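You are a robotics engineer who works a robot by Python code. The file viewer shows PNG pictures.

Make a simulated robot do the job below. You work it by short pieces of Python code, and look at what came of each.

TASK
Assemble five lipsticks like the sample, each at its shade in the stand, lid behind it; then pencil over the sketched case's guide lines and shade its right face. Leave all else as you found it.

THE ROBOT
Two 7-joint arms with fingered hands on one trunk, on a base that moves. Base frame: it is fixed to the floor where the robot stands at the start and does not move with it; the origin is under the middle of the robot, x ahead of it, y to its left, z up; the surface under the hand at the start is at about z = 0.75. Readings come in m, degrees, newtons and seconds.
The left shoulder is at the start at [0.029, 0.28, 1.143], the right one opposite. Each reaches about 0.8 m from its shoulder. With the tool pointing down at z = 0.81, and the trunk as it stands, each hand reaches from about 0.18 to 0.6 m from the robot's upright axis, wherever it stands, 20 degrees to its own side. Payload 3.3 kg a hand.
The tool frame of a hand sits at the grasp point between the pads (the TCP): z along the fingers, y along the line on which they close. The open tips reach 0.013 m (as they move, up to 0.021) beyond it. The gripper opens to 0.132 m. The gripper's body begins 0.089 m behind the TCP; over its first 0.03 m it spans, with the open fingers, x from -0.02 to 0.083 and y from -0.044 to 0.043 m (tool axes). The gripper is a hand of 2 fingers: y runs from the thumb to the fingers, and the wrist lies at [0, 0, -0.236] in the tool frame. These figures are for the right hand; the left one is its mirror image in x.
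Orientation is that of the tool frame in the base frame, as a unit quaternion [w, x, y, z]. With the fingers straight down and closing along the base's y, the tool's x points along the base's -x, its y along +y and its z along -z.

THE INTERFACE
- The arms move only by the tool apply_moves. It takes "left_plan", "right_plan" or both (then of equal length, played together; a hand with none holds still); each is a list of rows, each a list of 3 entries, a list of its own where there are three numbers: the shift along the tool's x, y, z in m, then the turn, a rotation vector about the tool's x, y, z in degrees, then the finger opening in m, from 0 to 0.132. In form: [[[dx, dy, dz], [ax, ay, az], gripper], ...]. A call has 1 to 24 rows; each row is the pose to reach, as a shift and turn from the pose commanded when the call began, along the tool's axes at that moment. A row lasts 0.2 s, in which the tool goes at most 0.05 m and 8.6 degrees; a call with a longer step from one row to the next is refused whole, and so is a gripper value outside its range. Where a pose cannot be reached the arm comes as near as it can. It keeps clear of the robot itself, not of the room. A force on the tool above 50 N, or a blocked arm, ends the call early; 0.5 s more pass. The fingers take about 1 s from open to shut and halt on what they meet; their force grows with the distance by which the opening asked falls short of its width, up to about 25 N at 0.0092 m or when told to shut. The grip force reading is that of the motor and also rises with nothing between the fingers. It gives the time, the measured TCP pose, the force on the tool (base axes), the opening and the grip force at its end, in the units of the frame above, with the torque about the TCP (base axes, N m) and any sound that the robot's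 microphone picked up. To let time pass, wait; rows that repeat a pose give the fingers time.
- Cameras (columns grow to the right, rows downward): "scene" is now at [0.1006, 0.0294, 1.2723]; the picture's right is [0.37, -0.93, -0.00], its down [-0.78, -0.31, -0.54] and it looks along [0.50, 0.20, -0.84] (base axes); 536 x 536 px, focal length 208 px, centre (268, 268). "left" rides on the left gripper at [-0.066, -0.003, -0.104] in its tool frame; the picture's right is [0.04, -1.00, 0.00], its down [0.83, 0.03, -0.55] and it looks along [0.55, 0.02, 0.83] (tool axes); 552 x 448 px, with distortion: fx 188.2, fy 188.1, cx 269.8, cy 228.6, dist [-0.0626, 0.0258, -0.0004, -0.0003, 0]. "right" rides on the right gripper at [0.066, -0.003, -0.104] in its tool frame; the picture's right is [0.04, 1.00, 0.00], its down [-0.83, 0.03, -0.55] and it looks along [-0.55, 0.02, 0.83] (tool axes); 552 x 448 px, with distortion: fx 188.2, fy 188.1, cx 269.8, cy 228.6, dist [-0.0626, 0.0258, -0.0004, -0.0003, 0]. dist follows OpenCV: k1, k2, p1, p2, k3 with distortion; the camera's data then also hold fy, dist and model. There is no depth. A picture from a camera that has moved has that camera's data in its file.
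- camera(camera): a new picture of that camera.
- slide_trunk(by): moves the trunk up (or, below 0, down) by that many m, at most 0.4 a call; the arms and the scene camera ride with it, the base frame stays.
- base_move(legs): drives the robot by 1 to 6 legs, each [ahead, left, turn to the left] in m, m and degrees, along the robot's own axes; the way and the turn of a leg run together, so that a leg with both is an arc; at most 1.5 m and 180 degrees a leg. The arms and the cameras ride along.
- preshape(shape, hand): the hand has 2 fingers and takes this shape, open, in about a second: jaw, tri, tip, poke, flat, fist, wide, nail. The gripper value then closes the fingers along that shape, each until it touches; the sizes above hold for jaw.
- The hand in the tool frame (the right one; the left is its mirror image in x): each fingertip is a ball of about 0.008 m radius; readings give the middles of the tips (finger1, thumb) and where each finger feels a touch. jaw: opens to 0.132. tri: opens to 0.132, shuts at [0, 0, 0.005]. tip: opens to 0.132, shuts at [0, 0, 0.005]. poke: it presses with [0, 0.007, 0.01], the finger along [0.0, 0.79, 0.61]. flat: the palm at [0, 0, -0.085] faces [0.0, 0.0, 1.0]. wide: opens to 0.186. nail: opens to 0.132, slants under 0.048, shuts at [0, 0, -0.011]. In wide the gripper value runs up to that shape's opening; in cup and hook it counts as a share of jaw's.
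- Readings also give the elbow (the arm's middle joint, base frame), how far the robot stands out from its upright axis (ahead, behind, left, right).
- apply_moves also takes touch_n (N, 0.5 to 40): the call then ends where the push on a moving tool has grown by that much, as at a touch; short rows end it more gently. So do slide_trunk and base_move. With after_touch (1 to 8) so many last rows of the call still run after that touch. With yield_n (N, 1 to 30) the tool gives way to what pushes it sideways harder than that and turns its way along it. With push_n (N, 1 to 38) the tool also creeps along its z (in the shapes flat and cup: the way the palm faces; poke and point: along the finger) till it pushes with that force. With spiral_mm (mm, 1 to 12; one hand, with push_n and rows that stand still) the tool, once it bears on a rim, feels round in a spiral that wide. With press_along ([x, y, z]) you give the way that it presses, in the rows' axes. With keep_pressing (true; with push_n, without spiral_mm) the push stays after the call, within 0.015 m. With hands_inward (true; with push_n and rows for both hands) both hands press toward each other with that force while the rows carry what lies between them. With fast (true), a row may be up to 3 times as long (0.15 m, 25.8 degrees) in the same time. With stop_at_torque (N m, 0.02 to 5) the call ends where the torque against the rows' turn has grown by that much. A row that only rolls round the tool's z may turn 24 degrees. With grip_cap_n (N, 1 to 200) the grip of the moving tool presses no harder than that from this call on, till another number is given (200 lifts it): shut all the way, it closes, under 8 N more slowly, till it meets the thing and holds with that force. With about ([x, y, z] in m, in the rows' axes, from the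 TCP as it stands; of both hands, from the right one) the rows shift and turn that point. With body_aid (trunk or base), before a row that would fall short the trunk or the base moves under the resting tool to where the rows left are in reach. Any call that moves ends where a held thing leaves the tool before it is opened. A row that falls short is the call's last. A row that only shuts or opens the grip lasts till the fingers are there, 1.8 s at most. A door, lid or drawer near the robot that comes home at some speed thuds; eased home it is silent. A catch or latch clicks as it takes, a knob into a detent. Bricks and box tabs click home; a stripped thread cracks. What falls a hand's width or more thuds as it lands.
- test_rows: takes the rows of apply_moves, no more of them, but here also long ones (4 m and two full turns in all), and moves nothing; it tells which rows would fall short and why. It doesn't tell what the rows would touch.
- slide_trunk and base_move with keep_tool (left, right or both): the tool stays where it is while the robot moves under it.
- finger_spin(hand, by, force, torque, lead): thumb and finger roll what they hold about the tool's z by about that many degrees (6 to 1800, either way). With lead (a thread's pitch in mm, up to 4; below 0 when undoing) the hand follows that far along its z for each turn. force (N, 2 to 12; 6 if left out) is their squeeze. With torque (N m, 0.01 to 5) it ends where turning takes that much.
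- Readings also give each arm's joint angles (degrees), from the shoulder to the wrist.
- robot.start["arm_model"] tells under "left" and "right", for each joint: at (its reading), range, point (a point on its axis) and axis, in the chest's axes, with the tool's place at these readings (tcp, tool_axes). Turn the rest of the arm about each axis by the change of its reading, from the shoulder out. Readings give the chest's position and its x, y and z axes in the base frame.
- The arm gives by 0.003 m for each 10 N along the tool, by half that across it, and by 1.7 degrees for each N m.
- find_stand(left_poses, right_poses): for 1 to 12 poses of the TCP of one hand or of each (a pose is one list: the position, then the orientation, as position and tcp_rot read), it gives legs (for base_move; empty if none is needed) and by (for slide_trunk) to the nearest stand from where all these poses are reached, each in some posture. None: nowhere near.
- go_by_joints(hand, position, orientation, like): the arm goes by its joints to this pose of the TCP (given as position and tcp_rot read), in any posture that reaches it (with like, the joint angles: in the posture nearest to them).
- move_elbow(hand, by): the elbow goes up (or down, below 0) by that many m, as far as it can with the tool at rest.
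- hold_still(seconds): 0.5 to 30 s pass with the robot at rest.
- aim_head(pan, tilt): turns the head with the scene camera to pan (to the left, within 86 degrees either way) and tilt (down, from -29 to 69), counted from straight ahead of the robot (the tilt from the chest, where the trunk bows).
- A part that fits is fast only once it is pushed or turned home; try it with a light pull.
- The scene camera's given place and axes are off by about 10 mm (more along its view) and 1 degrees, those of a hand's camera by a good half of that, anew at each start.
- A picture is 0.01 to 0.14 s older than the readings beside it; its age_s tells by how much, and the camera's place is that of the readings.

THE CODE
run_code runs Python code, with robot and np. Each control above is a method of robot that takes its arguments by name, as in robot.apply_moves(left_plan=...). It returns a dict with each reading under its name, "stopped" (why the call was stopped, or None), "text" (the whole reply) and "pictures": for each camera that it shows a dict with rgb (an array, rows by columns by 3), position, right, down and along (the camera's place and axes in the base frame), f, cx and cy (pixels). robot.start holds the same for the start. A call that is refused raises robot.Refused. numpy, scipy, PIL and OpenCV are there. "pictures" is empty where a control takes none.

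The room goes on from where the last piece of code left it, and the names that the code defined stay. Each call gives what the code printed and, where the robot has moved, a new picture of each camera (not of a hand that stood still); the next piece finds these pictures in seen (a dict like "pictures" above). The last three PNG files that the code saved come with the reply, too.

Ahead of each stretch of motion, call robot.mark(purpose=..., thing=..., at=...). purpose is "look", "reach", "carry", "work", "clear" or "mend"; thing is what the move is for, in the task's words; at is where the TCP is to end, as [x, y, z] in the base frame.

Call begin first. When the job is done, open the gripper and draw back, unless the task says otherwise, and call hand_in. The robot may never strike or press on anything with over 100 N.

Request:
begin()

```text
The code runs in /workdir/runs/start0.
time: 0.0
left_position: [0.3701, 0.1732, 0.9073]
left_tcp_rot: [-0.001, 0.0, 1.0, 0.0]
left_contact_force: [0.3, -0.8, 0.0]
left_ft_torque: [-0.03, -0.01, 0.0]
left_gripper_width: 0.1321
left_gripper_force: 0.0
left_shape: jaw
left_fingertips: [[-0.0002, 0.074, 0.0049], [-0.0001, -0.0745, 0.0052]]
left_joint angles: [125.6, 18.0, -120.2, 110.4, -61.5, 22.9, -90.2]
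left_elbow: [0.2752, 0.3471, 1.2856]
right_position: [0.3899, -0.1242, 0.9164]
right_tcp_rot: [0.0, 0.0, 1.0, -0.001]
right_contact_force: [-0.3, 0.7, -0.6]
right_ft_torque: [0.01, 0.04, -0.02]
right_gripper_width: 0.1321
right_gripper_force: 0.1
right_shape: jaw
right_fingertips: [[0.0001, 0.0741, 0.0049], [-0.0003, -0.074, 0.0056]]
right_joint angles: [120.8, 9.9, -112.8, 98.1, -68.7, 25.1, 87.3]
right_elbow: [0.2905, -0.3058, 1.2722]
trunk travel left (down, up): [-0.425, 0.336]
robot x, y, heading: [-0.0016, 0.0003, -0.1]
stands out: [0.462, 0.28, 0.412, 0.364]
chest position: [0.0133, 0.0009, 1.1434]
chest axes: [[0.9989, 0.0, -0.0461], [0.0, 1.0, -0.0003], [0.0461, 0.0003, 0.9989]]
head pan, tilt: [22.0, 57.3]
at 0 s; pictures: scene, right, left
```

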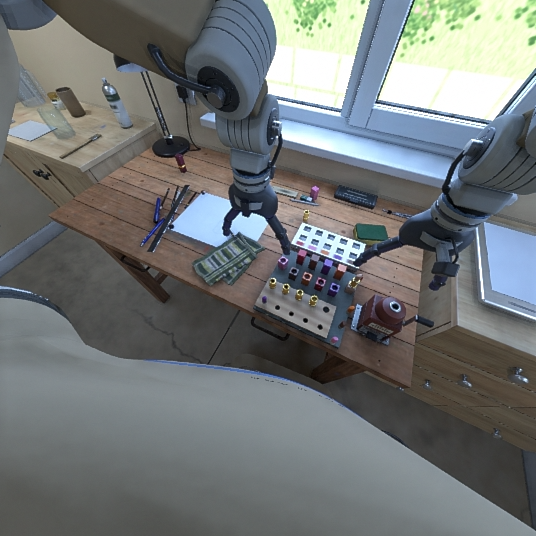

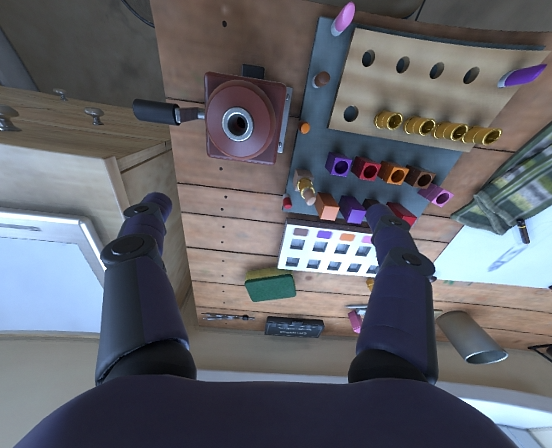

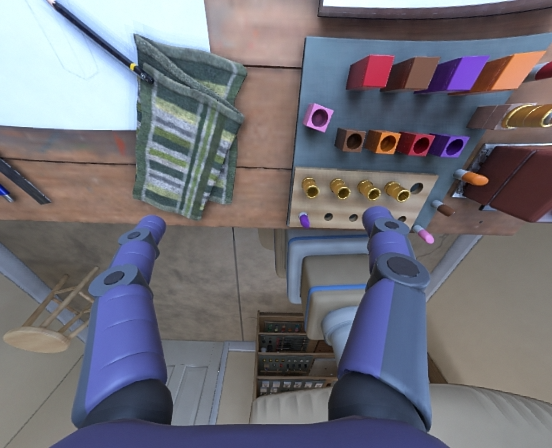

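```python
from PIL import Image
import cv2, os, json
print(robot.start.keys())
P=robot.start['pictures']
for k,v in P.items():
    print(k,{a:(b if a!='rgb' else b.shape) for a,b in v.items()})
def crop(p,box,s,name):
    im=Image.fromarray(p['rgb']).crop(box)
    im=im.resize((int(im.width*s),int(im.height*s)),Image.BICUBIC)
    im.save(name)
crop(P['scene'],(230,170,450,370),5,'a.png')
crop(P['left'],(270,0,552,260),4,'b.png')
crop(P['right'],(260,0,552,350),3.5,'c.png')
print(robot.start['arm_model'])
```

```text
dict_keys(['stopped', 'text', 'time', 'left_position', 'left_tcp_rot', 'left_contact_force', 'left_ft_torque', 'left_gripper_width', 'left_gripper_force', 'left_shape', 'left_fingertips', 'left_joint angles', 'left_elbow', 'right_position', 'right_tcp_rot', 'right_contact_force', 'right_ft_torque', 'right_gripper_width', 'right_gripper_force', 'right_shape', 'right_fingertips', 'right_joint angles', 'right_elbow', 'trunk travel left (down, up)', 'robot x, y, heading', 'stands out', 'chest position', 'chest axes', 'head pan, tilt', 'pictures', 'arm_model'])
scene {'position': array([0.1006, 0.0294, 1.2723]), 'right': array([ 0.374 , -0.9274, -0.0013]), 'down': array([-0.7829, -0.3149, -0.5366]), 'along': array([ 0.4972,  0.2017, -0.8439]), 'f': 207.9, 'cx': 268.0, 'cy': 268.0, 'age_s': 0.018, 'rgb': (536, 536, 3)}
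right {'position': array([ 0.3236, -0.1271,  1.0202]), 'right': array([-4.070e-02,  9.992e-01, -8.000e-04]), 'down': array([0.8335, 0.0343, 0.5516]), 'along': array([ 0.551 ,  0.0217, -0.8342]), 'f': 188.2, 'cx': 269.8, 'cy': 228.6, 'fy': 188.1, 'dist': array([-0.0626,  0.0258, -0.0004, -0.0003,  0.    ]), 'model': 'radial', 'age_s': 0.02, 'rgb': (448, 552, 3)}
left {'position': array([0.4376, 0.171 , 1.0124]), 'right': array([-4.090e-02, -9.992e-01,  3.000e-04]), 'down': array([-0.8307,  0.0341,  0.5556]), 'along': array([-0.5552,  0.0226, -0.8315]), 'f': 188.2, 'cx': 269.8, 'cy': 228.6, 'fy': 188.1, 'dist': array([-0.0626,  0.0258, -0.0004, -0.0003,  0.    ]), 'model': 'radial', 'age_s': 0.038, 'rgb': (448, 552, 3)}
{'left': {'at': [125.56, 18.01, -120.22, 110.37, -61.52, 22.92, -90.24], 'range': [[-66.0, 170.0], [-23.0, 147.0], [-147.0, 147.0], [2.0, 144.0], [-84.0, 84.0], [-115.0, 115.0], [-172.0, 172.0]], 'point': [[0.0152, 0.2138, 0.0009], [0.0152, 0.2799, 0.0009], [0.0826, 0.3069, 0.0495], [0.2543, 0.3466, 0.1557], [0.3216, 0.1729, 0.0829], [0.3523, 0.1731, 0.0191], [0.3549, 0.1731, -0.0358]], 'axis': [[0.0, -1.0, -0.0003], [-0.5849, -0.0002, 0.8111], [-0.7714, -0.309, -0.5563], [0.3792, 0.4789, -0.7918], [-0.901, -0.0038, -0.4338], [-0.0044, 1.0, 0.0005], [-0.0486, -0.0007, 0.9988]], 'slides': [False, False, False, False, False, False, False], 'tcp': [0.3637, 0.1732, -0.217], 'tool_axes': [[-0.9988, -0.0002, -0.0486], [-0.0002, 1.0, 0.0007], [0.0486, 0.0007, -0.9988]]}, 'right': {'at': [120.78, 9.88, -112.8, 98.05, -68.74, 25.08, 87.29], 'range': [[-66.0, 170.0], [-23.0, 147.0], [-147.0, 147.0], [2.0, 144.0], [-84.0, 84.0], [-115.0, 115.0], [-172.0, 172.0]], 'point': [[0.0152, -0.2145, 0.0008], [0.0152, -0.2805, 0.0007], [0.089, -0.2955, 0.0451], [0.2706, -0.3048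, 0.1415], [0.3379, -0.1232, 0.0915], [0.371, -0.1247, 0.029], [0.3736, -0.1247, -0.026]], 'axis': [[0.0, -1.0, -0.0003], [0.5153, 0.0003, -0.857], [0.8443, -0.1717, 0.5076], [-0.4181, 0.3815, 0.8244], [0.8829, -0.0428, 0.4676], [0.0475, 0.9989, 0.0017], [0.0488, -0.0006, -0.9988]], 'slides': [False, False, False, False, False, False, False], 'tcp': [0.3825, -0.1248, -0.2071], 'tool_axes': [[-0.9988, 0.0002, -0.0488], [0.0002, 1.0, -0.0006], [0.0488, -0.0006, -0.9988]]}}
at 0 s; pictures: a.png, b.png, c.png
```

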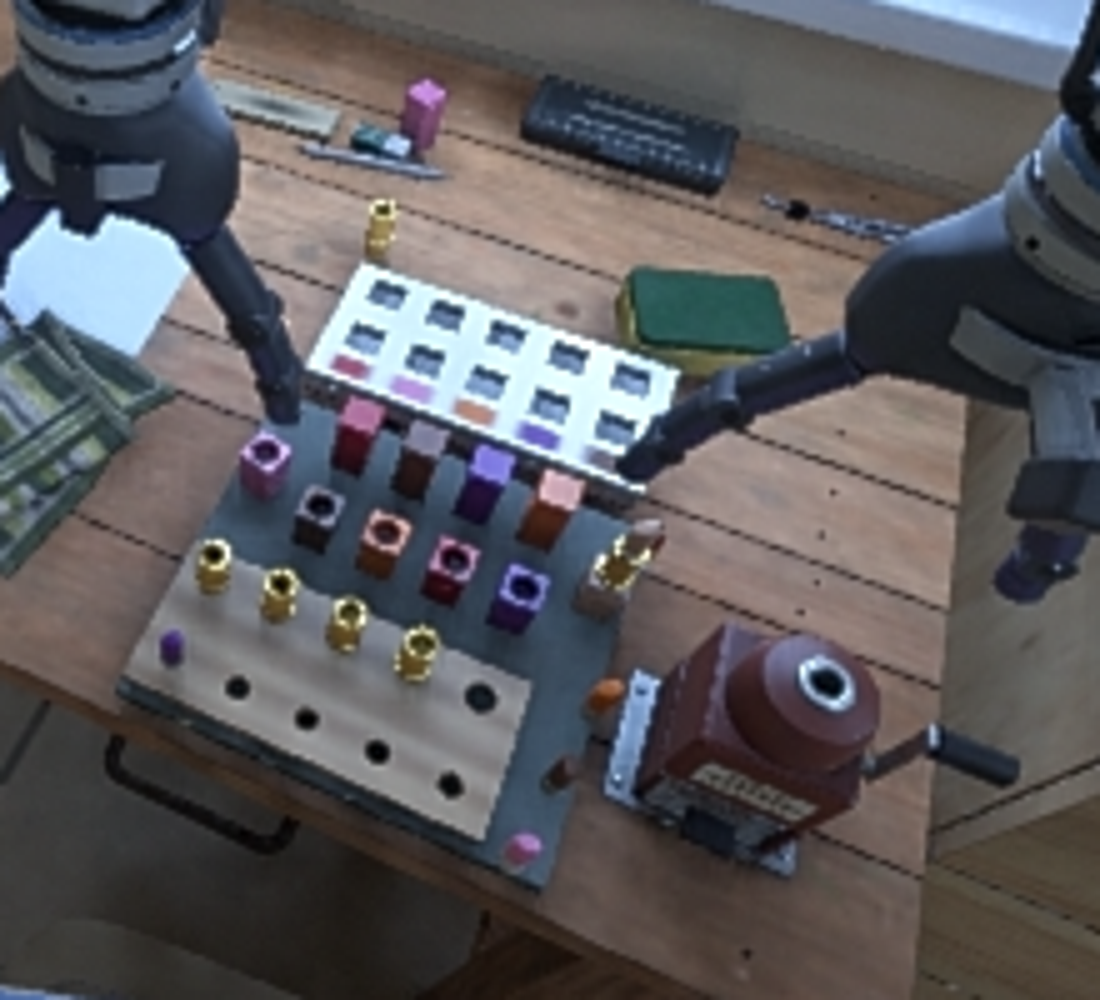

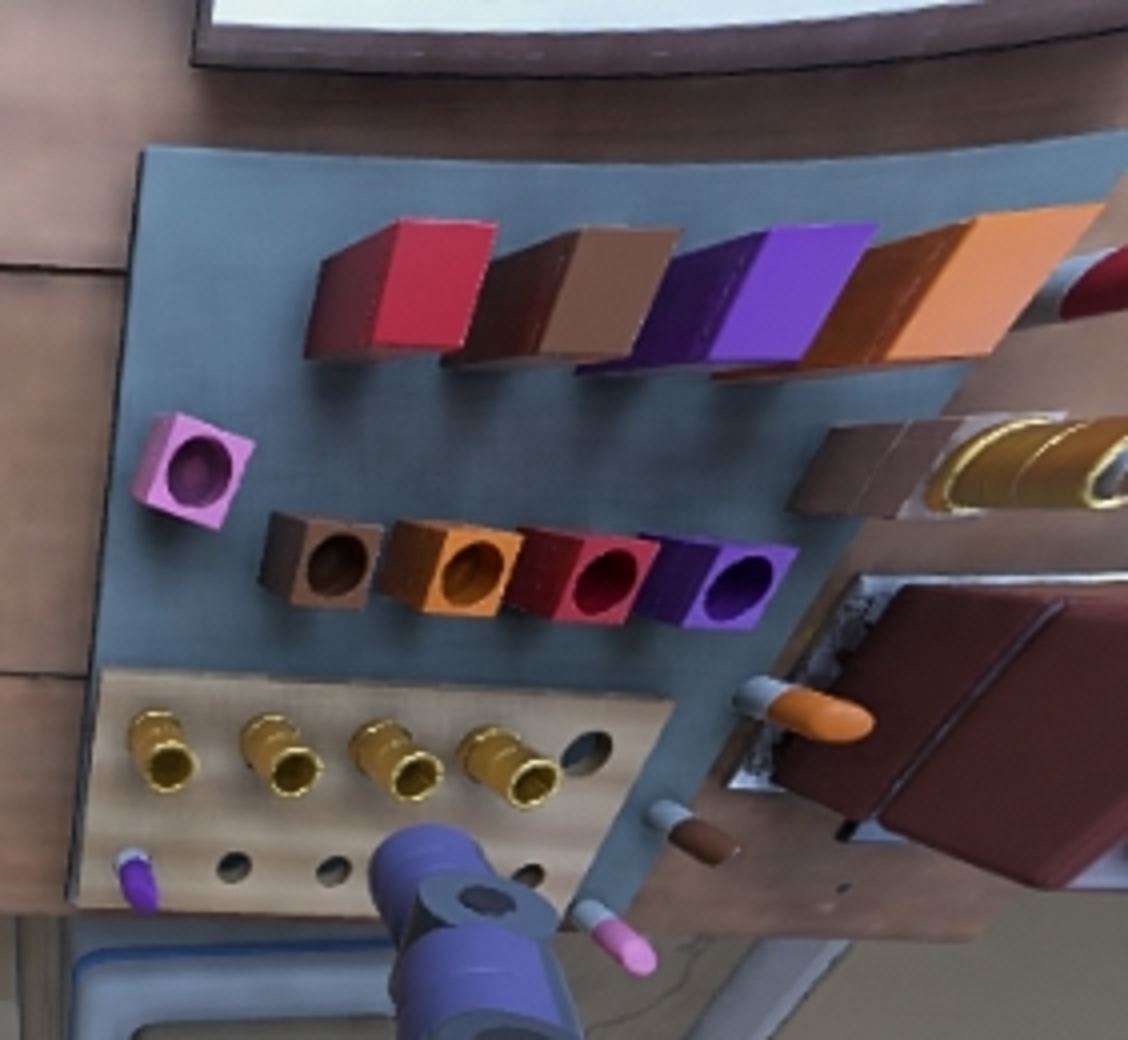

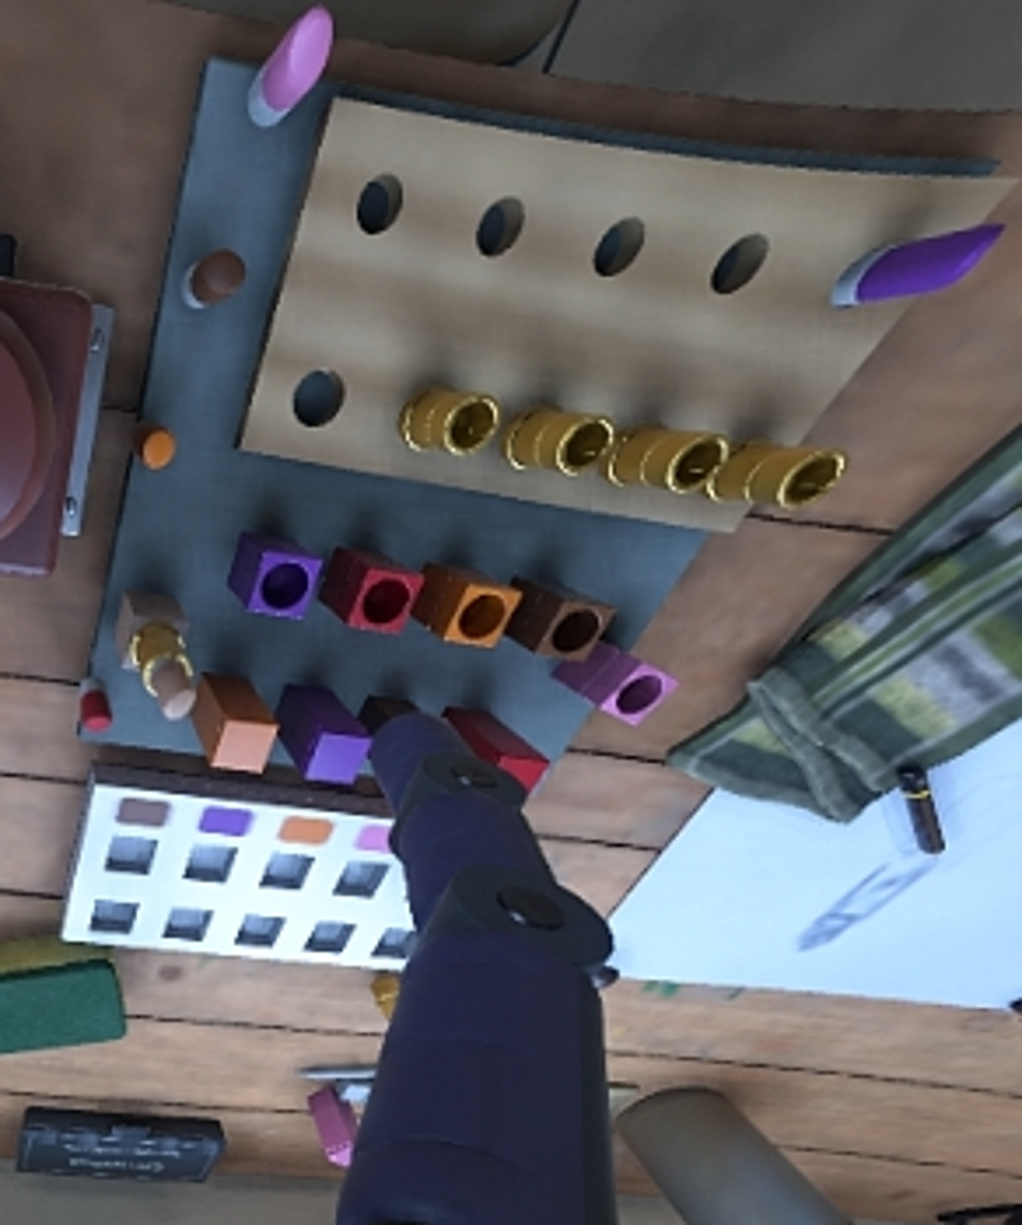

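```python
crop(P['scene'],(100,120,330,310),5,'a.png')
crop(P['left'],(0,0,280,240),4,'b.png')
crop(P['right'],(130,0,360,350),3.5,'c.png')
```

```text
at 0 s; pictures: a.png, b.png, c.png
```

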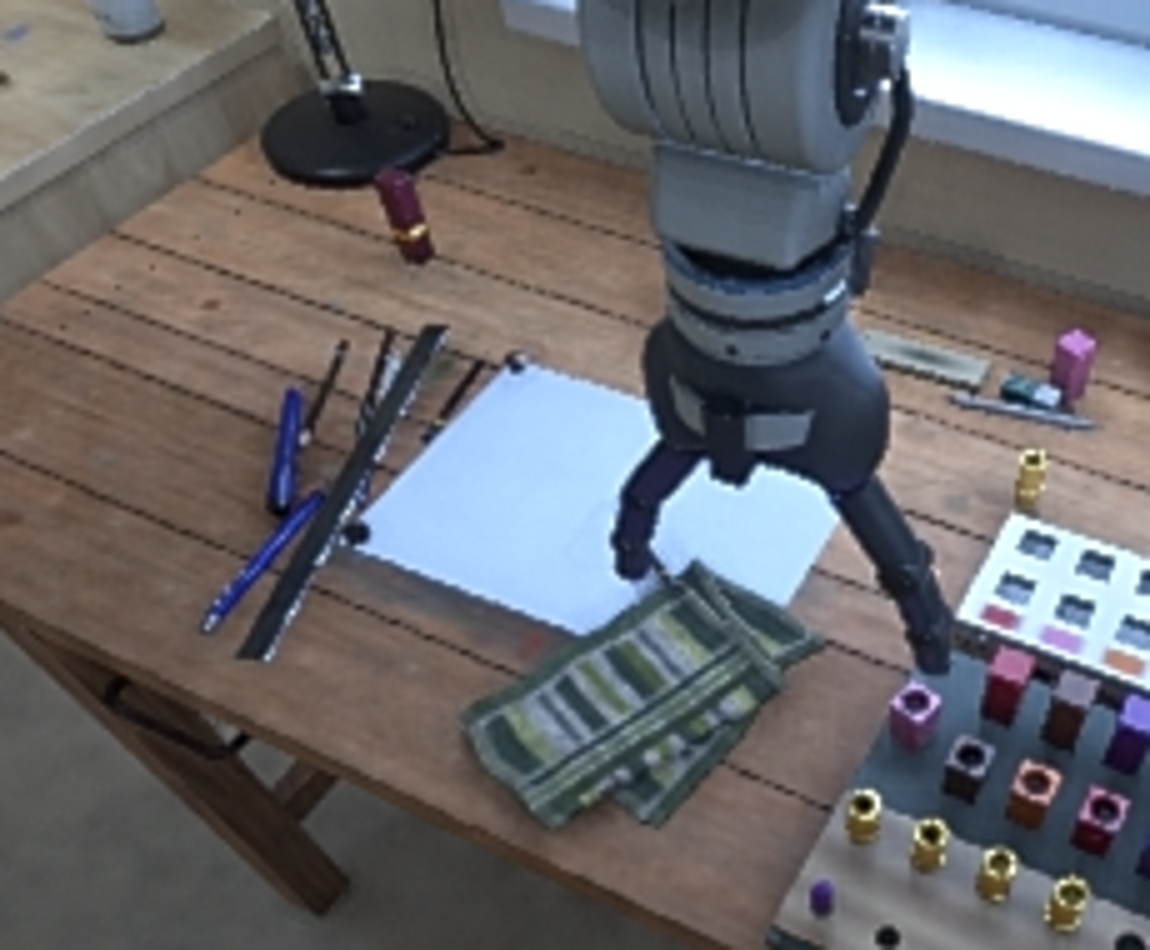

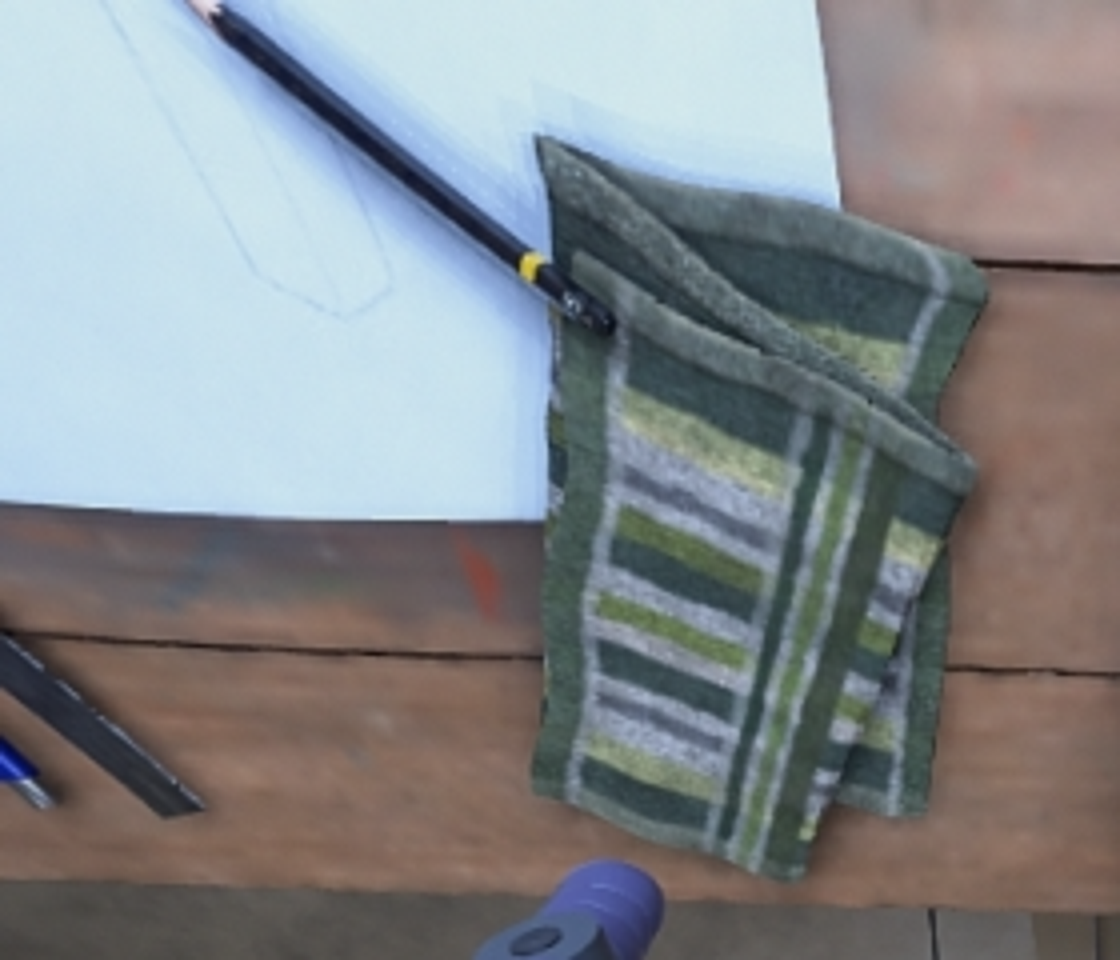

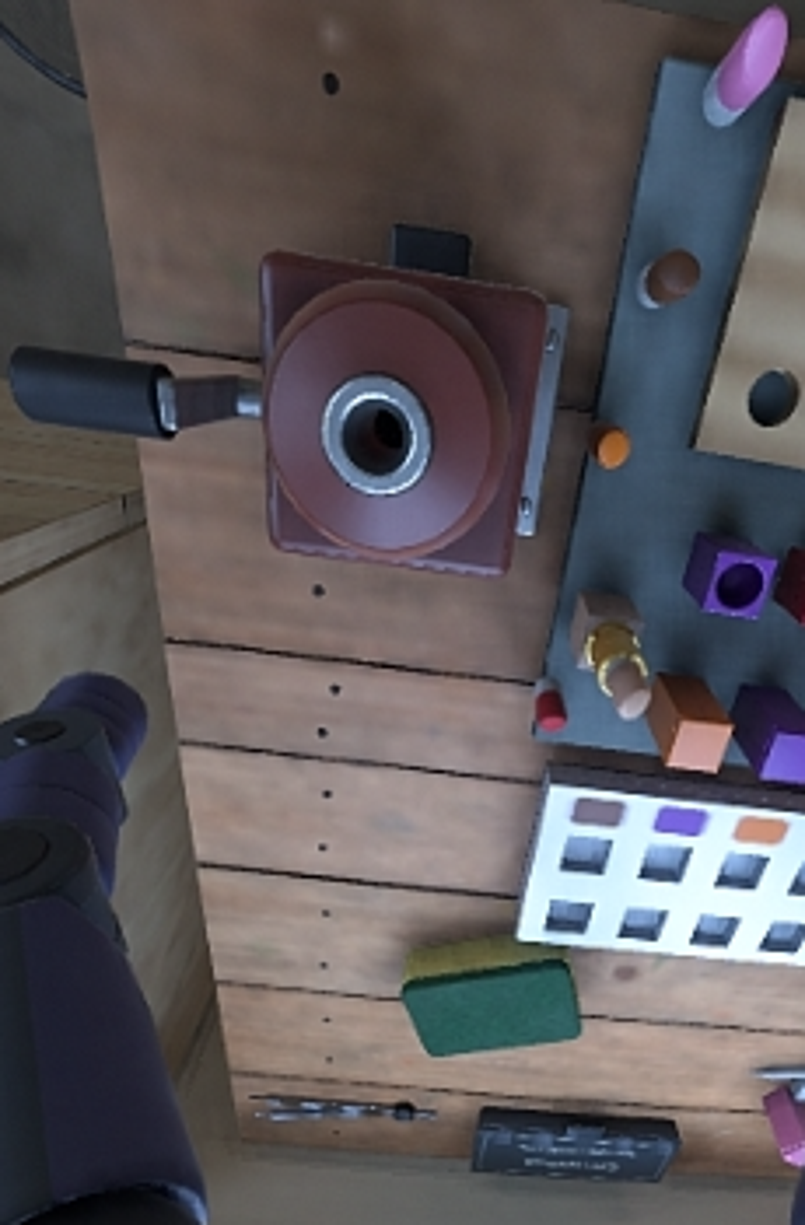

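```python
from scipy.spatial.transform import Rotation as Rot
from scipy.optimize import least_squares
from PIL import ImageDraw
np.set_printoptions(precision=4,suppress=True,linewidth=150)
def Kd(p):
    K=np.array([[p['f'],0,p['cx']],[0,p.get('fy',p['f']),p['cy']],[0,0,1.]])
    return K,np.array(p.get('dist',np.zeros(5)),float)
def Rc(p):
    M=np.array([p['right'],p['down'],p['along']],float).T
    U,S,V=np.linalg.svd(M); return U@V
def ray(p,uv):
    K,d=Kd(p)
    n=cv2.undistortPointsIter(np.array(uv,float).reshape(-1,1,2),K,d,None,None,(cv2.TERM_CRITERIA_COUNT|cv2.TERM_CRITERIA_EPS,50,1e-9)).reshape(-1,2)
    v=(Rc(p)@np.c_[n,np.ones(len(n))].T).T
    return v/np.linalg.norm(v,axis=1)[:,None]
def onz(p,uv,z):
    v=ray(p,uv); o=np.array(p['position'])
    r=o+v*((z-o[2])/v[:,2])[:,None]
    return r[0] if len(r)==1 else r
def proj(p,X):
    X=np.array(X,float).reshape(-1,3)
    c=(X-np.array(p['position']))@Rc(p)
    K,d=Kd(p)
    x=c[:,0]/c[:,2];y=c[:,1]/c[:,2];r2=x*x+y*y
    f=1+d[0]*r2+d[1]*r2*r2
    xd=x*f+2*d[2]*x*y+d[3]*(r2+2*x*x); yd=y*f+d[2]*(r2+2*y*y)+2*d[3]*x*y
    return np.c_[K[0,0]*xd+K[0,2],K[1,1]*yd+K[1,2]]
def tri(obs):
    A=np.zeros((3,3));b=np.zeros(3)
    for p,uv in obs:
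        v=ray(p,uv)[0];M=np.eye(3)-np.outer(v,v);A+=M;b+=M@np.array(p['position'])
    X=np.linalg.solve(A,b)
    return X,[float(np.round(np.linalg.norm(proj(p,X)[0]-uv),1)) for p,uv in obs]
def uc(xy,box,s): return (box[0]+(xy[0]+.5)/s-.5, box[1]+(xy[1]+.5)/s-.5)
S,L,R=P['scene'],P['left'],P['right']
sb=lambda x,y:uc((x,y),(230,170),5)
lb=lambda x,y:uc((x,y),(270,0),4)
rb=lambda x,y:uc((x,y),(260,0),3.5)
pts={
'base_pink':((266,450),(200,470),(640,693)),
'base_brown':((320,504),(337,565),(575,629)),
'base_orange':((387,531),(473,573),(483,616)),
'base_red':((454,558),(608,581),(386,600)),
'base_purple':((525,587),(739,589),(286,584)),
'sl1':((214,553),(170,765),(812,477)),
'sl2':((281,581),(295,770),(697,462)),
'sl3':((348,610),(415,775),(584,443)),
'sl4':((420,640),(533,781),(472,423)),
'hole_sl5':((481,696),(587,752),(319,398)),
'h2':((237,687),(233,866),(739,263)),
'h3':((306,718),(333,871),(619,246)),
'lid_orange':((560,487),(990,283),(244,745)),
'lid_purple':((492,462),(790,292),(338,757)),
'rack_fr':((531,682),(673,702),(240,449)),
'rack_fl':((205,540),(103,669),(735,533)),
'mat_nr':((542,886),None,(207,60)),
}
for k,(a,b,c) in pts.items():
    o=[(S,sb(*a))]+([(L,lb(*b))] if b else [])+[(R,rb(*c))]
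    print(k,tri(o), tri(o[1:]) if b else '')
```

```text
base_pink (array([0.4234, 0.118 , 0.7866]), [1.6, 2.4, 4.6]) (array([0.4218, 0.1193, 0.7826]), [3.9, 3.0])
base_brown (array([0.3991, 0.0776, 0.7879]), [1.8, 2.1, 5.2]) (array([0.397 , 0.0782, 0.7836]), [3.7, 3.3])
base_orange (array([0.3959, 0.039 , 0.789 ]), [1.8, 2.4, 5.4]) (array([0.394 , 0.0394, 0.7853]), [4.1, 3.5])
base_red (array([0.3925, 0.0008, 0.7899]), [1.8, 2.8, 6.0]) (array([0.3905, 0.0003, 0.7863]), [5.0, 4.0])
base_purple (array([ 0.3889, -0.0372,  0.7907]), [1.9, 3.1, 6.3]) (array([ 0.3869, -0.0379,  0.7869]), [5.6, 4.2])
sl1 (array([0.345 , 0.12  , 0.7959]), [2.0, 2.4, 6.3]) (array([0.3419, 0.1223, 0.7909]), [2.0, 3.7])
sl2 (array([0.342 , 0.0814, 0.7965]), [2.1, 2.2, 6.5]) (array([0.3389, 0.0827, 0.7918]), [2.4, 3.9])
sl3 (array([0.3387, 0.0436, 0.7967]), [2.1, 2.0, 6.8]) (array([0.3356, 0.0437, 0.7921]), [2.8, 4.2])
sl4 (array([0.3356, 0.0056, 0.798 ]), [2.2, 2.2, 7.4]) (array([0.3325, 0.0052, 0.7935]), [3.2, 4.5])
hole_sl5 (array([ 0.3322, -0.0324,  0.7691]), [2.0, 2.3, 6.8]) (array([ 0.3292, -0.0328,  0.7642]), [3.3, 4.2])
h2 (array([0.2914, 0.0859, 0.7676]), [2.0, 2.3, 7.4]) (array([0.2875, 0.0879, 0.7622]), [1.5, 4.0])
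h3 (array([0.2883, 0.0474, 0.7688]), [2.1, 2.3, 7.3]) (array([0.2842, 0.0487, 0.7634]), [1.6, 3.9])
lid_orange (array([ 0.4487, -0.0415,  0.8013]), [1.9, 9.1, 6.2]) (array([ 0.4471, -0.0431,  0.7982]), [14.2, 4.2])
lid_purple (array([ 0.452 , -0.0034,  0.8008]), [1.7, 6.5, 5.6]) (array([ 0.4505, -0.0043,  0.7978]), [10.5, 3.9])
rack_fr (array([ 0.3492, -0.0551,  0.7686]), [2.1, 2.2, 6.6]) (array([ 0.3464, -0.0563,  0.7635]), [3.7, 4.0])
rack_fl (array([0.3664, 0.1361, 0.7668]), [2.4, 3.7, 6.0]) (array([0.3637, 0.1408, 0.7607]), [2.4, 3.4])
mat_nr (array([ 0.2537, -0.0825,  0.7752]), [1.7, 4.2])
at 0 s; pictures: none, as the robot has not moved
```

```python
rb2=lambda x,y:uc((x,y),(130,0),3.5)
print('sharp top',tri([(S,sb(826,682)),(R,rb2(376,435))]))
print('stand holes',[tri([(S,sb(*a)),(R,rb(*b))]) for a,b in [((614,428),(131,855)),((630,378),(114,916)),((485,381),(284,870)),((389,293),(395,943))]])
print('pink lid top',tri([(S,sb(427,90)),(R,rb(345,1150))]))
print('sleeve5 bottom',onz(S,sb(377,255),0.755),'pink lid bottom',onz(S,sb(420,142),0.755))
sb2=lambda x,y:uc((x,y),(100,120),5)
print('paper',[onz(S,sb2(*a),0.755) for a in [(345,540),(520,358),(840,520)]])
print('table corners',[onz(S,a,0.755) for a in [(50,213),(410,386),(422,215),(150,148)]])
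def q_yaw(deg):
    # tool down; deg = CCW (seen from above) turn from the start orientation
    r=Rot.from_euler('z',deg,degrees=True)*Rot.from_quat([0,1,0,0])
    x,y,z,w=r.as_quat(); return [w,x,y,z]
def pose(p,yaw): return list(p)+q_yaw(yaw)
pp=[(0.53,0.11,0.78),(0.57,0.11,0.80),(0.57,-0.06,0.80),(0.265,-0.075,0.78),(0.29,0.124,0.78),(0.44,-0.1,0.78),(0.62,0.12,0.78)]
for hand in ['left','right']:
    for extra in [[],[(0.73,0.1,0.79)]]:
        try:
            r=robot.find_stand(**{hand+'_poses':[pose(p,90) for p in pp+extra]})
            print(hand,extra,r['text'] if r else r)
        except Exception as e: print(hand,e)
```

```text
sharp top (array([ 0.3348, -0.144 ,  0.891 ]), [1.9, 5.5])
stand holes [(array([ 0.5342, -0.0692,  0.7587]), [2.0, 3.3]), (array([ 0.5844, -0.0725,  0.7506]), [1.9, 3.0]), (array([0.5407, 0.012 , 0.7589]), [1.9, 3.2]), (array([0.5895, 0.0887, 0.7605]), [1.5, 2.5])]
pink lid top (array([0.7938, 0.1201, 0.7691]), [1.1, 1.5])
sleeve5 bottom [0.6326 0.1071 0.755 ] pink lid bottom [0.7577 0.1107 0.755 ]
paper [array([0.43  , 0.5239, 0.755 ]), array([0.6382, 0.5147, 0.755 ]), array([0.5714, 0.2215, 0.755 ])]
table corners [array([0.3311, 0.958 , 0.755 ]), array([ 0.2394, -0.2454,  0.755 ]), array([ 0.8121, -0.2665,  0.755 ]), array([0.8152, 0.9118, 0.755 ])]
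left [] legs: [[0.0, 0.0, -60.0]]
by: 0.1
left [(0.73, 0.1, 0.79)] legs: [[0.0, 0.0, -60.0]]
by: 0.1
right [] legs: [[0.075, 0.225, 0.0], [0.0, 0.0, 30.0]]
by: 0.1
right [(0.73, 0.1, 0.79)] legs: [[0.075, 0.225, 0.0], [0.0, 0.0, 60.0]]
by: 0.1
at 0 s; pictures: scene
```

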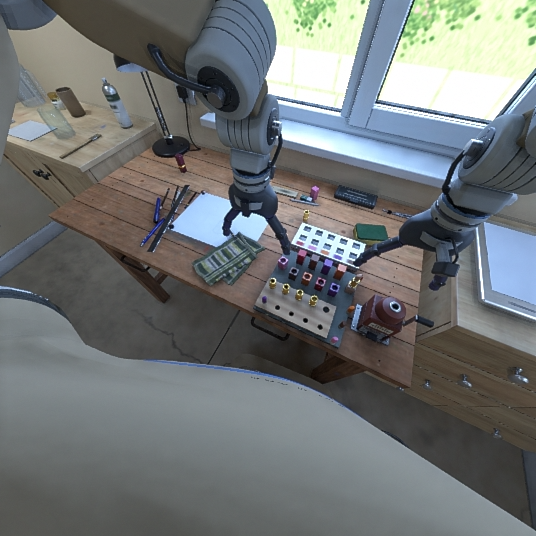

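```python
AM=robot.start['arm_model']
def fk_chest(hand,q,allpts=False):
    m=AM[hand];Rm=np.eye(3);t=np.zeros(3);pts=[]
    for i in range(7):
        p=np.array(m['point'][i]);a=np.array(m['axis'][i]);a=a/np.linalg.norm(a)
        pts.append(Rm@p+t)
        Ri=Rot.from_rotvec(a*np.radians(q[i]-m['at'][i])).as_matrix()
        t=t+Rm@(p-Ri@p);Rm=Rm@Ri
    T=np.array(m['tool_axes']).T
    if allpts: return Rm@np.array(m['tcp'])+t,Rm@T,np.array(pts)
    return Rm@np.array(m['tcp'])+t,Rm@T
ch0=np.array(robot.start['chest position']);CA0=np.array(robot.start['chest axes']).T
for h in ['left','right']:
    p,Rm=fk_chest(h,robot.start[h+'_joint angles']);print(ch0+CA0@p,robot.start[h+'_position']);print(CA0@Rm)
def Rdown(yaw,tilt=0,tdir=0):
    # tool down, turned CCW by yaw; then fingers tilted by tilt deg toward the horizontal direction tdir
    ax=np.array([np.sin(np.radians(tdir)),-np.cos(np.radians(tdir)),0])
    return (Rot.from_rotvec(ax*np.radians(tilt))*Rot.from_euler('z',yaw,degrees=True)*Rot.from_quat([0,1,0,0])).as_matrix()
def ik(hand,p,Rm,base=(0,0,0),dz=0,q0=None,margin=3):
    B=Rot.from_euler('z',base[2],degrees=True).as_matrix()
    c=np.array([base[0],base[1],dz])+B@ch0;C=B@CA0
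    pc=C.T@(np.array(p)-c);Rcx=C.T@Rm
    rg=np.array(AM[hand]['range']);q0=np.array(AM[hand]['at'] if q0 is None else q0)
    q0=np.clip(q0,rg[:,0]+margin+.1,rg[:,1]-margin-.1)
    def f(q):
        a,b=fk_chest(hand,q)
        return np.r_[(a-pc)*1000,Rot.from_matrix(b@Rcx.T).as_rotvec()*200,(q-q0)*0.002]
    s=least_squares(f,q0,bounds=(rg[:,0]+margin,rg[:,1]-margin),max_nfev=60)
    return s.x,np.linalg.norm(s.fun[:6])
tg={'st_l':(0.59,0.095,0.80),'st_r':(0.58,-0.065,0.80),'st_rf':(0.53,-0.065,0.86),'bpink':(0.265,-0.075,0.78),'bpur':(0.29,0.124,0.79),'bred':(0.44,-0.1,0.78),'sl5':(0.635,0.107,0.78),'lidpink':(0.77,0.115,0.79)}
for hand,base,dz in [('left',(0,0,0),0),('left',(0.04,-0.1,0),0),('left',(0.04,-0.2,0),0),('left',(0,0,-30),0),('left',(0,0,-45),0),('left',(0,0,-45),0.1),('left',(0,0,-60),0.05),('right',(0,0,0),0),('right',(0.04,0.2,0),0),('right',(0,0.15,30),0),('right',(0,0.15,45),0.05)]:
    print(hand,base,dz,{k:round(ik(hand,v,Rdown(90),base,dz)[1],1) for k,v in tg.items()})
```

```text
[0.3667 0.1738 0.9101] [0.3701, 0.1732, 0.9073]
[[-0.9999  0.      0.0034]
 [-0.      1.      0.0001]
 [-0.0034  0.0001 -0.9999]]
[ 0.3856 -0.1239  0.919 ] [0.3899, -0.1242, 0.9164]
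[[-1.     -0.0004  0.0024]
 [-0.0004  1.     -0.0004]
 [-0.0024 -0.0004 -1.    ]]
left (0, 0, 0) 0 {'st_l': np.float64(42.0), 'st_r': np.float64(86.6), 'st_rf': np.float64(63.7), 'bpink': np.float64(18.0), 'bpur': np.float64(0.0), 'bred': np.float64(53.7), 'sl5': np.float64(67.1), 'lidpink': np.float64(148.5)}
left (0.04, -0.1, 0) 0 {'st_l': np.float64(6.8), 'st_r': np.float64(30.1), 'st_rf': np.float64(7.3), 'bpink': np.float64(0.0), 'bpur': np.float64(0.0), 'bred': np.float64(0.0), 'sl5': np.float64(32.1), 'lidpink': np.float64(111.5)}
left (0.04, -0.2, 0) 0 {'st_l': np.float64(3.2), 'st_r': np.float64(8.5), 'st_rf': np.float64(0.0), 'bpink': np.float64(0.0), 'bpur': np.float64(0.0), 'bred': np.float64(0.0), 'sl5': np.float64(29.5), 'lidpink': np.float64(109.8)}
left (0, 0, -30) 0 {'st_l': np.float64(0.0), 'st_r': np.float64(0.0), 'st_rf': np.float64(0.0), 'bpink': np.float64(0.0), 'bpur': np.float64(29.0), 'bred': np.float64(0.0), 'sl5': np.float64(0.0), 'lidpink': np.float64(56.2)}
left (0, 0, -45) 0 {'st_l': np.float64(0.0), 'st_r': np.float64(0.0), 'st_rf': np.float64(0.0), 'bpink': np.float64(0.0), 'bpur': np.float64(69.9), 'bred': np.float64(0.0), 'sl5': np.float64(0.0), 'lidpink': np.float64(21.4)}
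left (0, 0, -45) 0.1 {'st_l': np.float64(0.0), 'st_r': np.float64(0.0), 'st_rf': np.float64(0.0), 'bpink': np.float64(0.0), 'bpur': np.float64(6.7), 'bred': np.float64(0.0), 'sl5': np.float64(0.0), 'lidpink': np.float64(29.9)}
left (0, 0, -60) 0.05 {'st_l': np.float64(0.0), 'st_r': np.float64(0.0), 'st_rf': np.float64(0.0), 'bpink': np.float64(0.0), 'bpur': np.float64(65.2), 'bred': np.float64(0.0), 'sl5': np.float64(0.0), 'lidpink': np.float64(0.0)}
right (0, 0, 0) 0 {'st_l': np.float64(103.6), 'st_r': np.float64(42.2), 'st_rf': np.float64(13.7), 'bpink': np.float64(0.0), 'bpur': np.float64(43.0), 'bred': np.float64(0.0), 'sl5': np.float64(131.4), 'lidpink': np.float64(208.0)}
right (0.04, 0.2, 0) 0 {'st_l': np.float64(18.5), 'st_r': np.float64(0.0), 'st_rf': np.float64(0.0), 'bpink': np.float64(5.7), 'bpur': np.float64(0.0), 'bred': np.float64(0.0), 'sl5': np.float64(46.7), 'lidpink': np.float64(127.1)}
right (0, 0.15, 30) 0 {'st_l': np.float64(0.0), 'st_r': np.float64(0.0), 'st_rf': np.float64(0.0), 'bpink': np.float64(59.9), 'bpur': np.float64(0.0), 'bred': np.float64(0.0), 'sl5': np.float64(0.0), 'lidpink': np.float64(68.2)}
right (0, 0.15, 45) 0.05 {'st_l': np.float64(0.0), 'st_r': np.float64(0.0), 'st_rf': np.float64(0.0), 'bpink': np.float64(45.4), 'bpur': np.float64(4.0), 'bred': np.float64(0.0), 'sl5': np.float64(0.0), 'lidpink': np.float64(33.3)}
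at 0 s; pictures: none, as the robot has not moved
```

```python
def gam(p,box,s,name,g=0.6):
    a=(255*(p['rgb']/255.)**g).astype(np.uint8)
    im=Image.fromarray(a).crop(box);im=im.resize((int(im.width*s),int(im.height*s)),Image.BICUBIC);im.save(name)
gam(L,(200,200,552,448),3.2,'a.png',0.8)
gam(S,(0,200,536,536),2.2,'b.png',0.55)
gam(R,(0,0,552,160),2.2,'c.png',0.55)
```

```text
at 0 s; pictures: a.png, b.png, c.png
```

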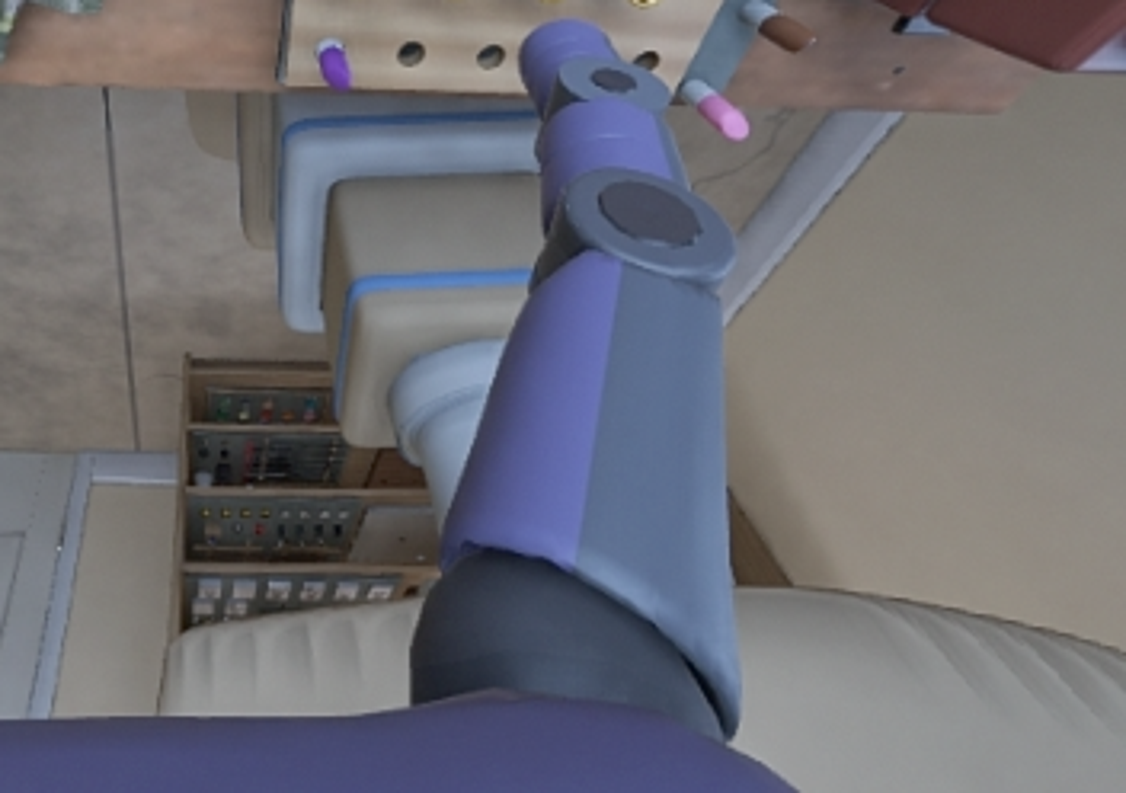

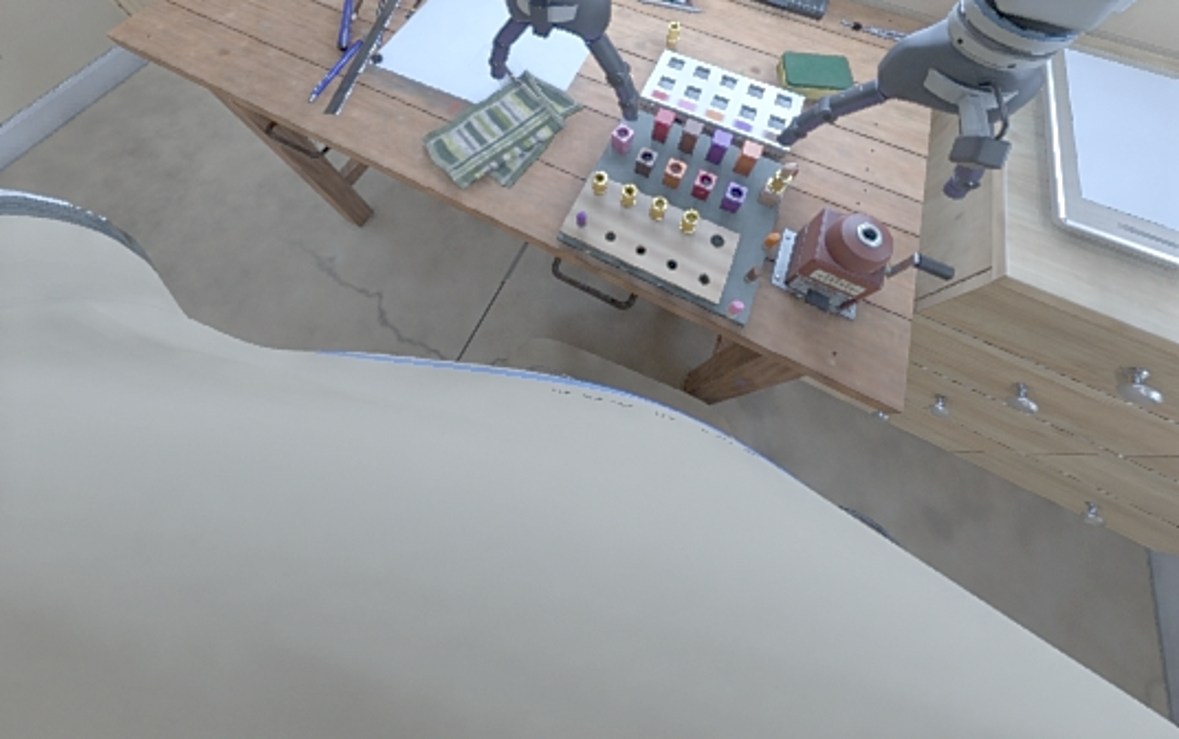

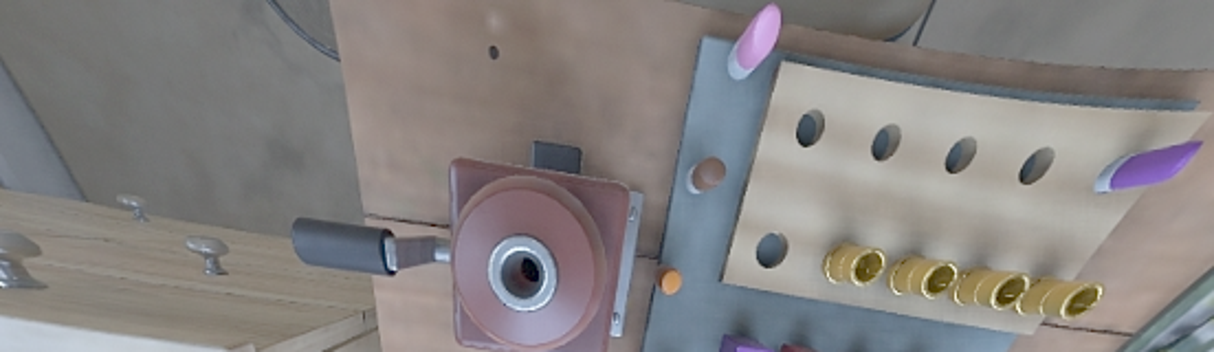

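```python
g=lambda x,y:uc((x,y),(0,200),2.2)
print('right foot',onz(S,[g(685,385),g(712,402)],0))
print('left foot',onz(S,[g(358,225),g(373,213)],0))
for z in [0.1,0.2,0.3]: print('base front',z,onz(S,[g(535,340),g(510,355),g(600,355),g(680,390)],z))
for z in [0.66,0.7]: print('handle',z,onz(S,[g(555,272),g(628,308)],z))
print('edge',onz(S,[g(110,38),g(560,255),g(900,410)],0.75))
h=lambda x,y:uc((x,y),(200,200),3.2)
for z in [0.1,0.2,0.3]: print('base L',z,onz(L,[h(188,100),h(200,152),h(243,100),h(250,245)],z))
for z in [0.5,0.6,0.7]: print('col',z,onz(L,[h(285,135),h(285,325),h(530,118)],z))
for z in [0.7,0.8]: print('col2',z,onz(L,[h(352,285),h(345,440),h(525,272)],z))
gam(S,(220,300,400,420),6,'b.png',0.5)
```

```text
right foot [[ 0.297  -0.1436  0.    ]
 [ 0.2857 -0.2147  0.    ]]
left foot [[0.3457 0.8782 0.    ]
 [0.3949 0.8604 0.    ]]
base front 0.1 [[ 0.2404  0.2305  0.1   ]
 [ 0.1883  0.2709  0.1   ]
 [ 0.2678  0.0735  0.1   ]
 [ 0.2674 -0.1222  0.1   ]]
base front 0.2 [[ 0.2285  0.2134  0.2   ]
 [ 0.1808  0.2503  0.2   ]
 [ 0.2536  0.0698  0.2   ]
 [ 0.2532 -0.1092  0.2   ]]
base front 0.3 [[ 0.2166  0.1962  0.3   ]
 [ 0.1733  0.2297  0.3   ]
 [ 0.2393  0.066   0.3   ]
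 [ 0.239  -0.0963  0.3   ]]
handle 0.66 [[0.2619 0.1468 0.66  ]
 [0.2541 0.0392 0.66  ]]
handle 0.7 [[0.2514 0.1392 0.7   ]
 [0.2441 0.0385 0.7   ]]
edge [[ 0.3185  0.9498  0.75  ]
 [ 0.259   0.1325  0.75  ]
 [ 0.2396 -0.2457  0.75  ]]
base L 0.1 [[-0.1852  0.2633  0.1   ]
 [-0.3091  0.2491  0.1   ]
 [-0.1893  0.1624  0.1   ]
 [-0.5779  0.156   0.1   ]]
base L 0.2 [[-0.1169  0.2532  0.2   ]
 [-0.2272  0.2406  0.2   ]
 [-0.1206  0.1633  0.2   ]
 [-0.4666  0.1576  0.2   ]]
base L 0.3 [[-0.0487  0.2431  0.3   ]
 [-0.1454  0.232   0.3   ]
 [-0.0519  0.1643  0.3   ]
 [-0.3553  0.1593  0.3   ]]
col 0.5 [[ 0.038   0.1221  0.5   ]
 [-0.2986  0.1163  0.5   ]
 [ 0.0493 -0.1405  0.5   ]]
col 0.6 [[ 0.116   0.1316  0.6   ]
 [-0.155   0.127   0.6   ]
 [ 0.1251 -0.0797  0.6   ]]
col 0.7 [[ 0.194   0.1412  0.7   ]
 [-0.0113  0.1376  0.7   ]
 [ 0.2009 -0.0189  0.7   ]]
col2 0.7 [[ 0.0391  0.0847  0.7   ]
 [-0.2157  0.0707  0.7   ]
 [ 0.0468 -0.0533  0.7   ]]
col2 0.8 [[ 0.1666  0.1124  0.8   ]
 [-0.0066  0.1028  0.8   ]
 [ 0.1719  0.0185  0.8   ]]
at 0 s; pictures: b.png
```

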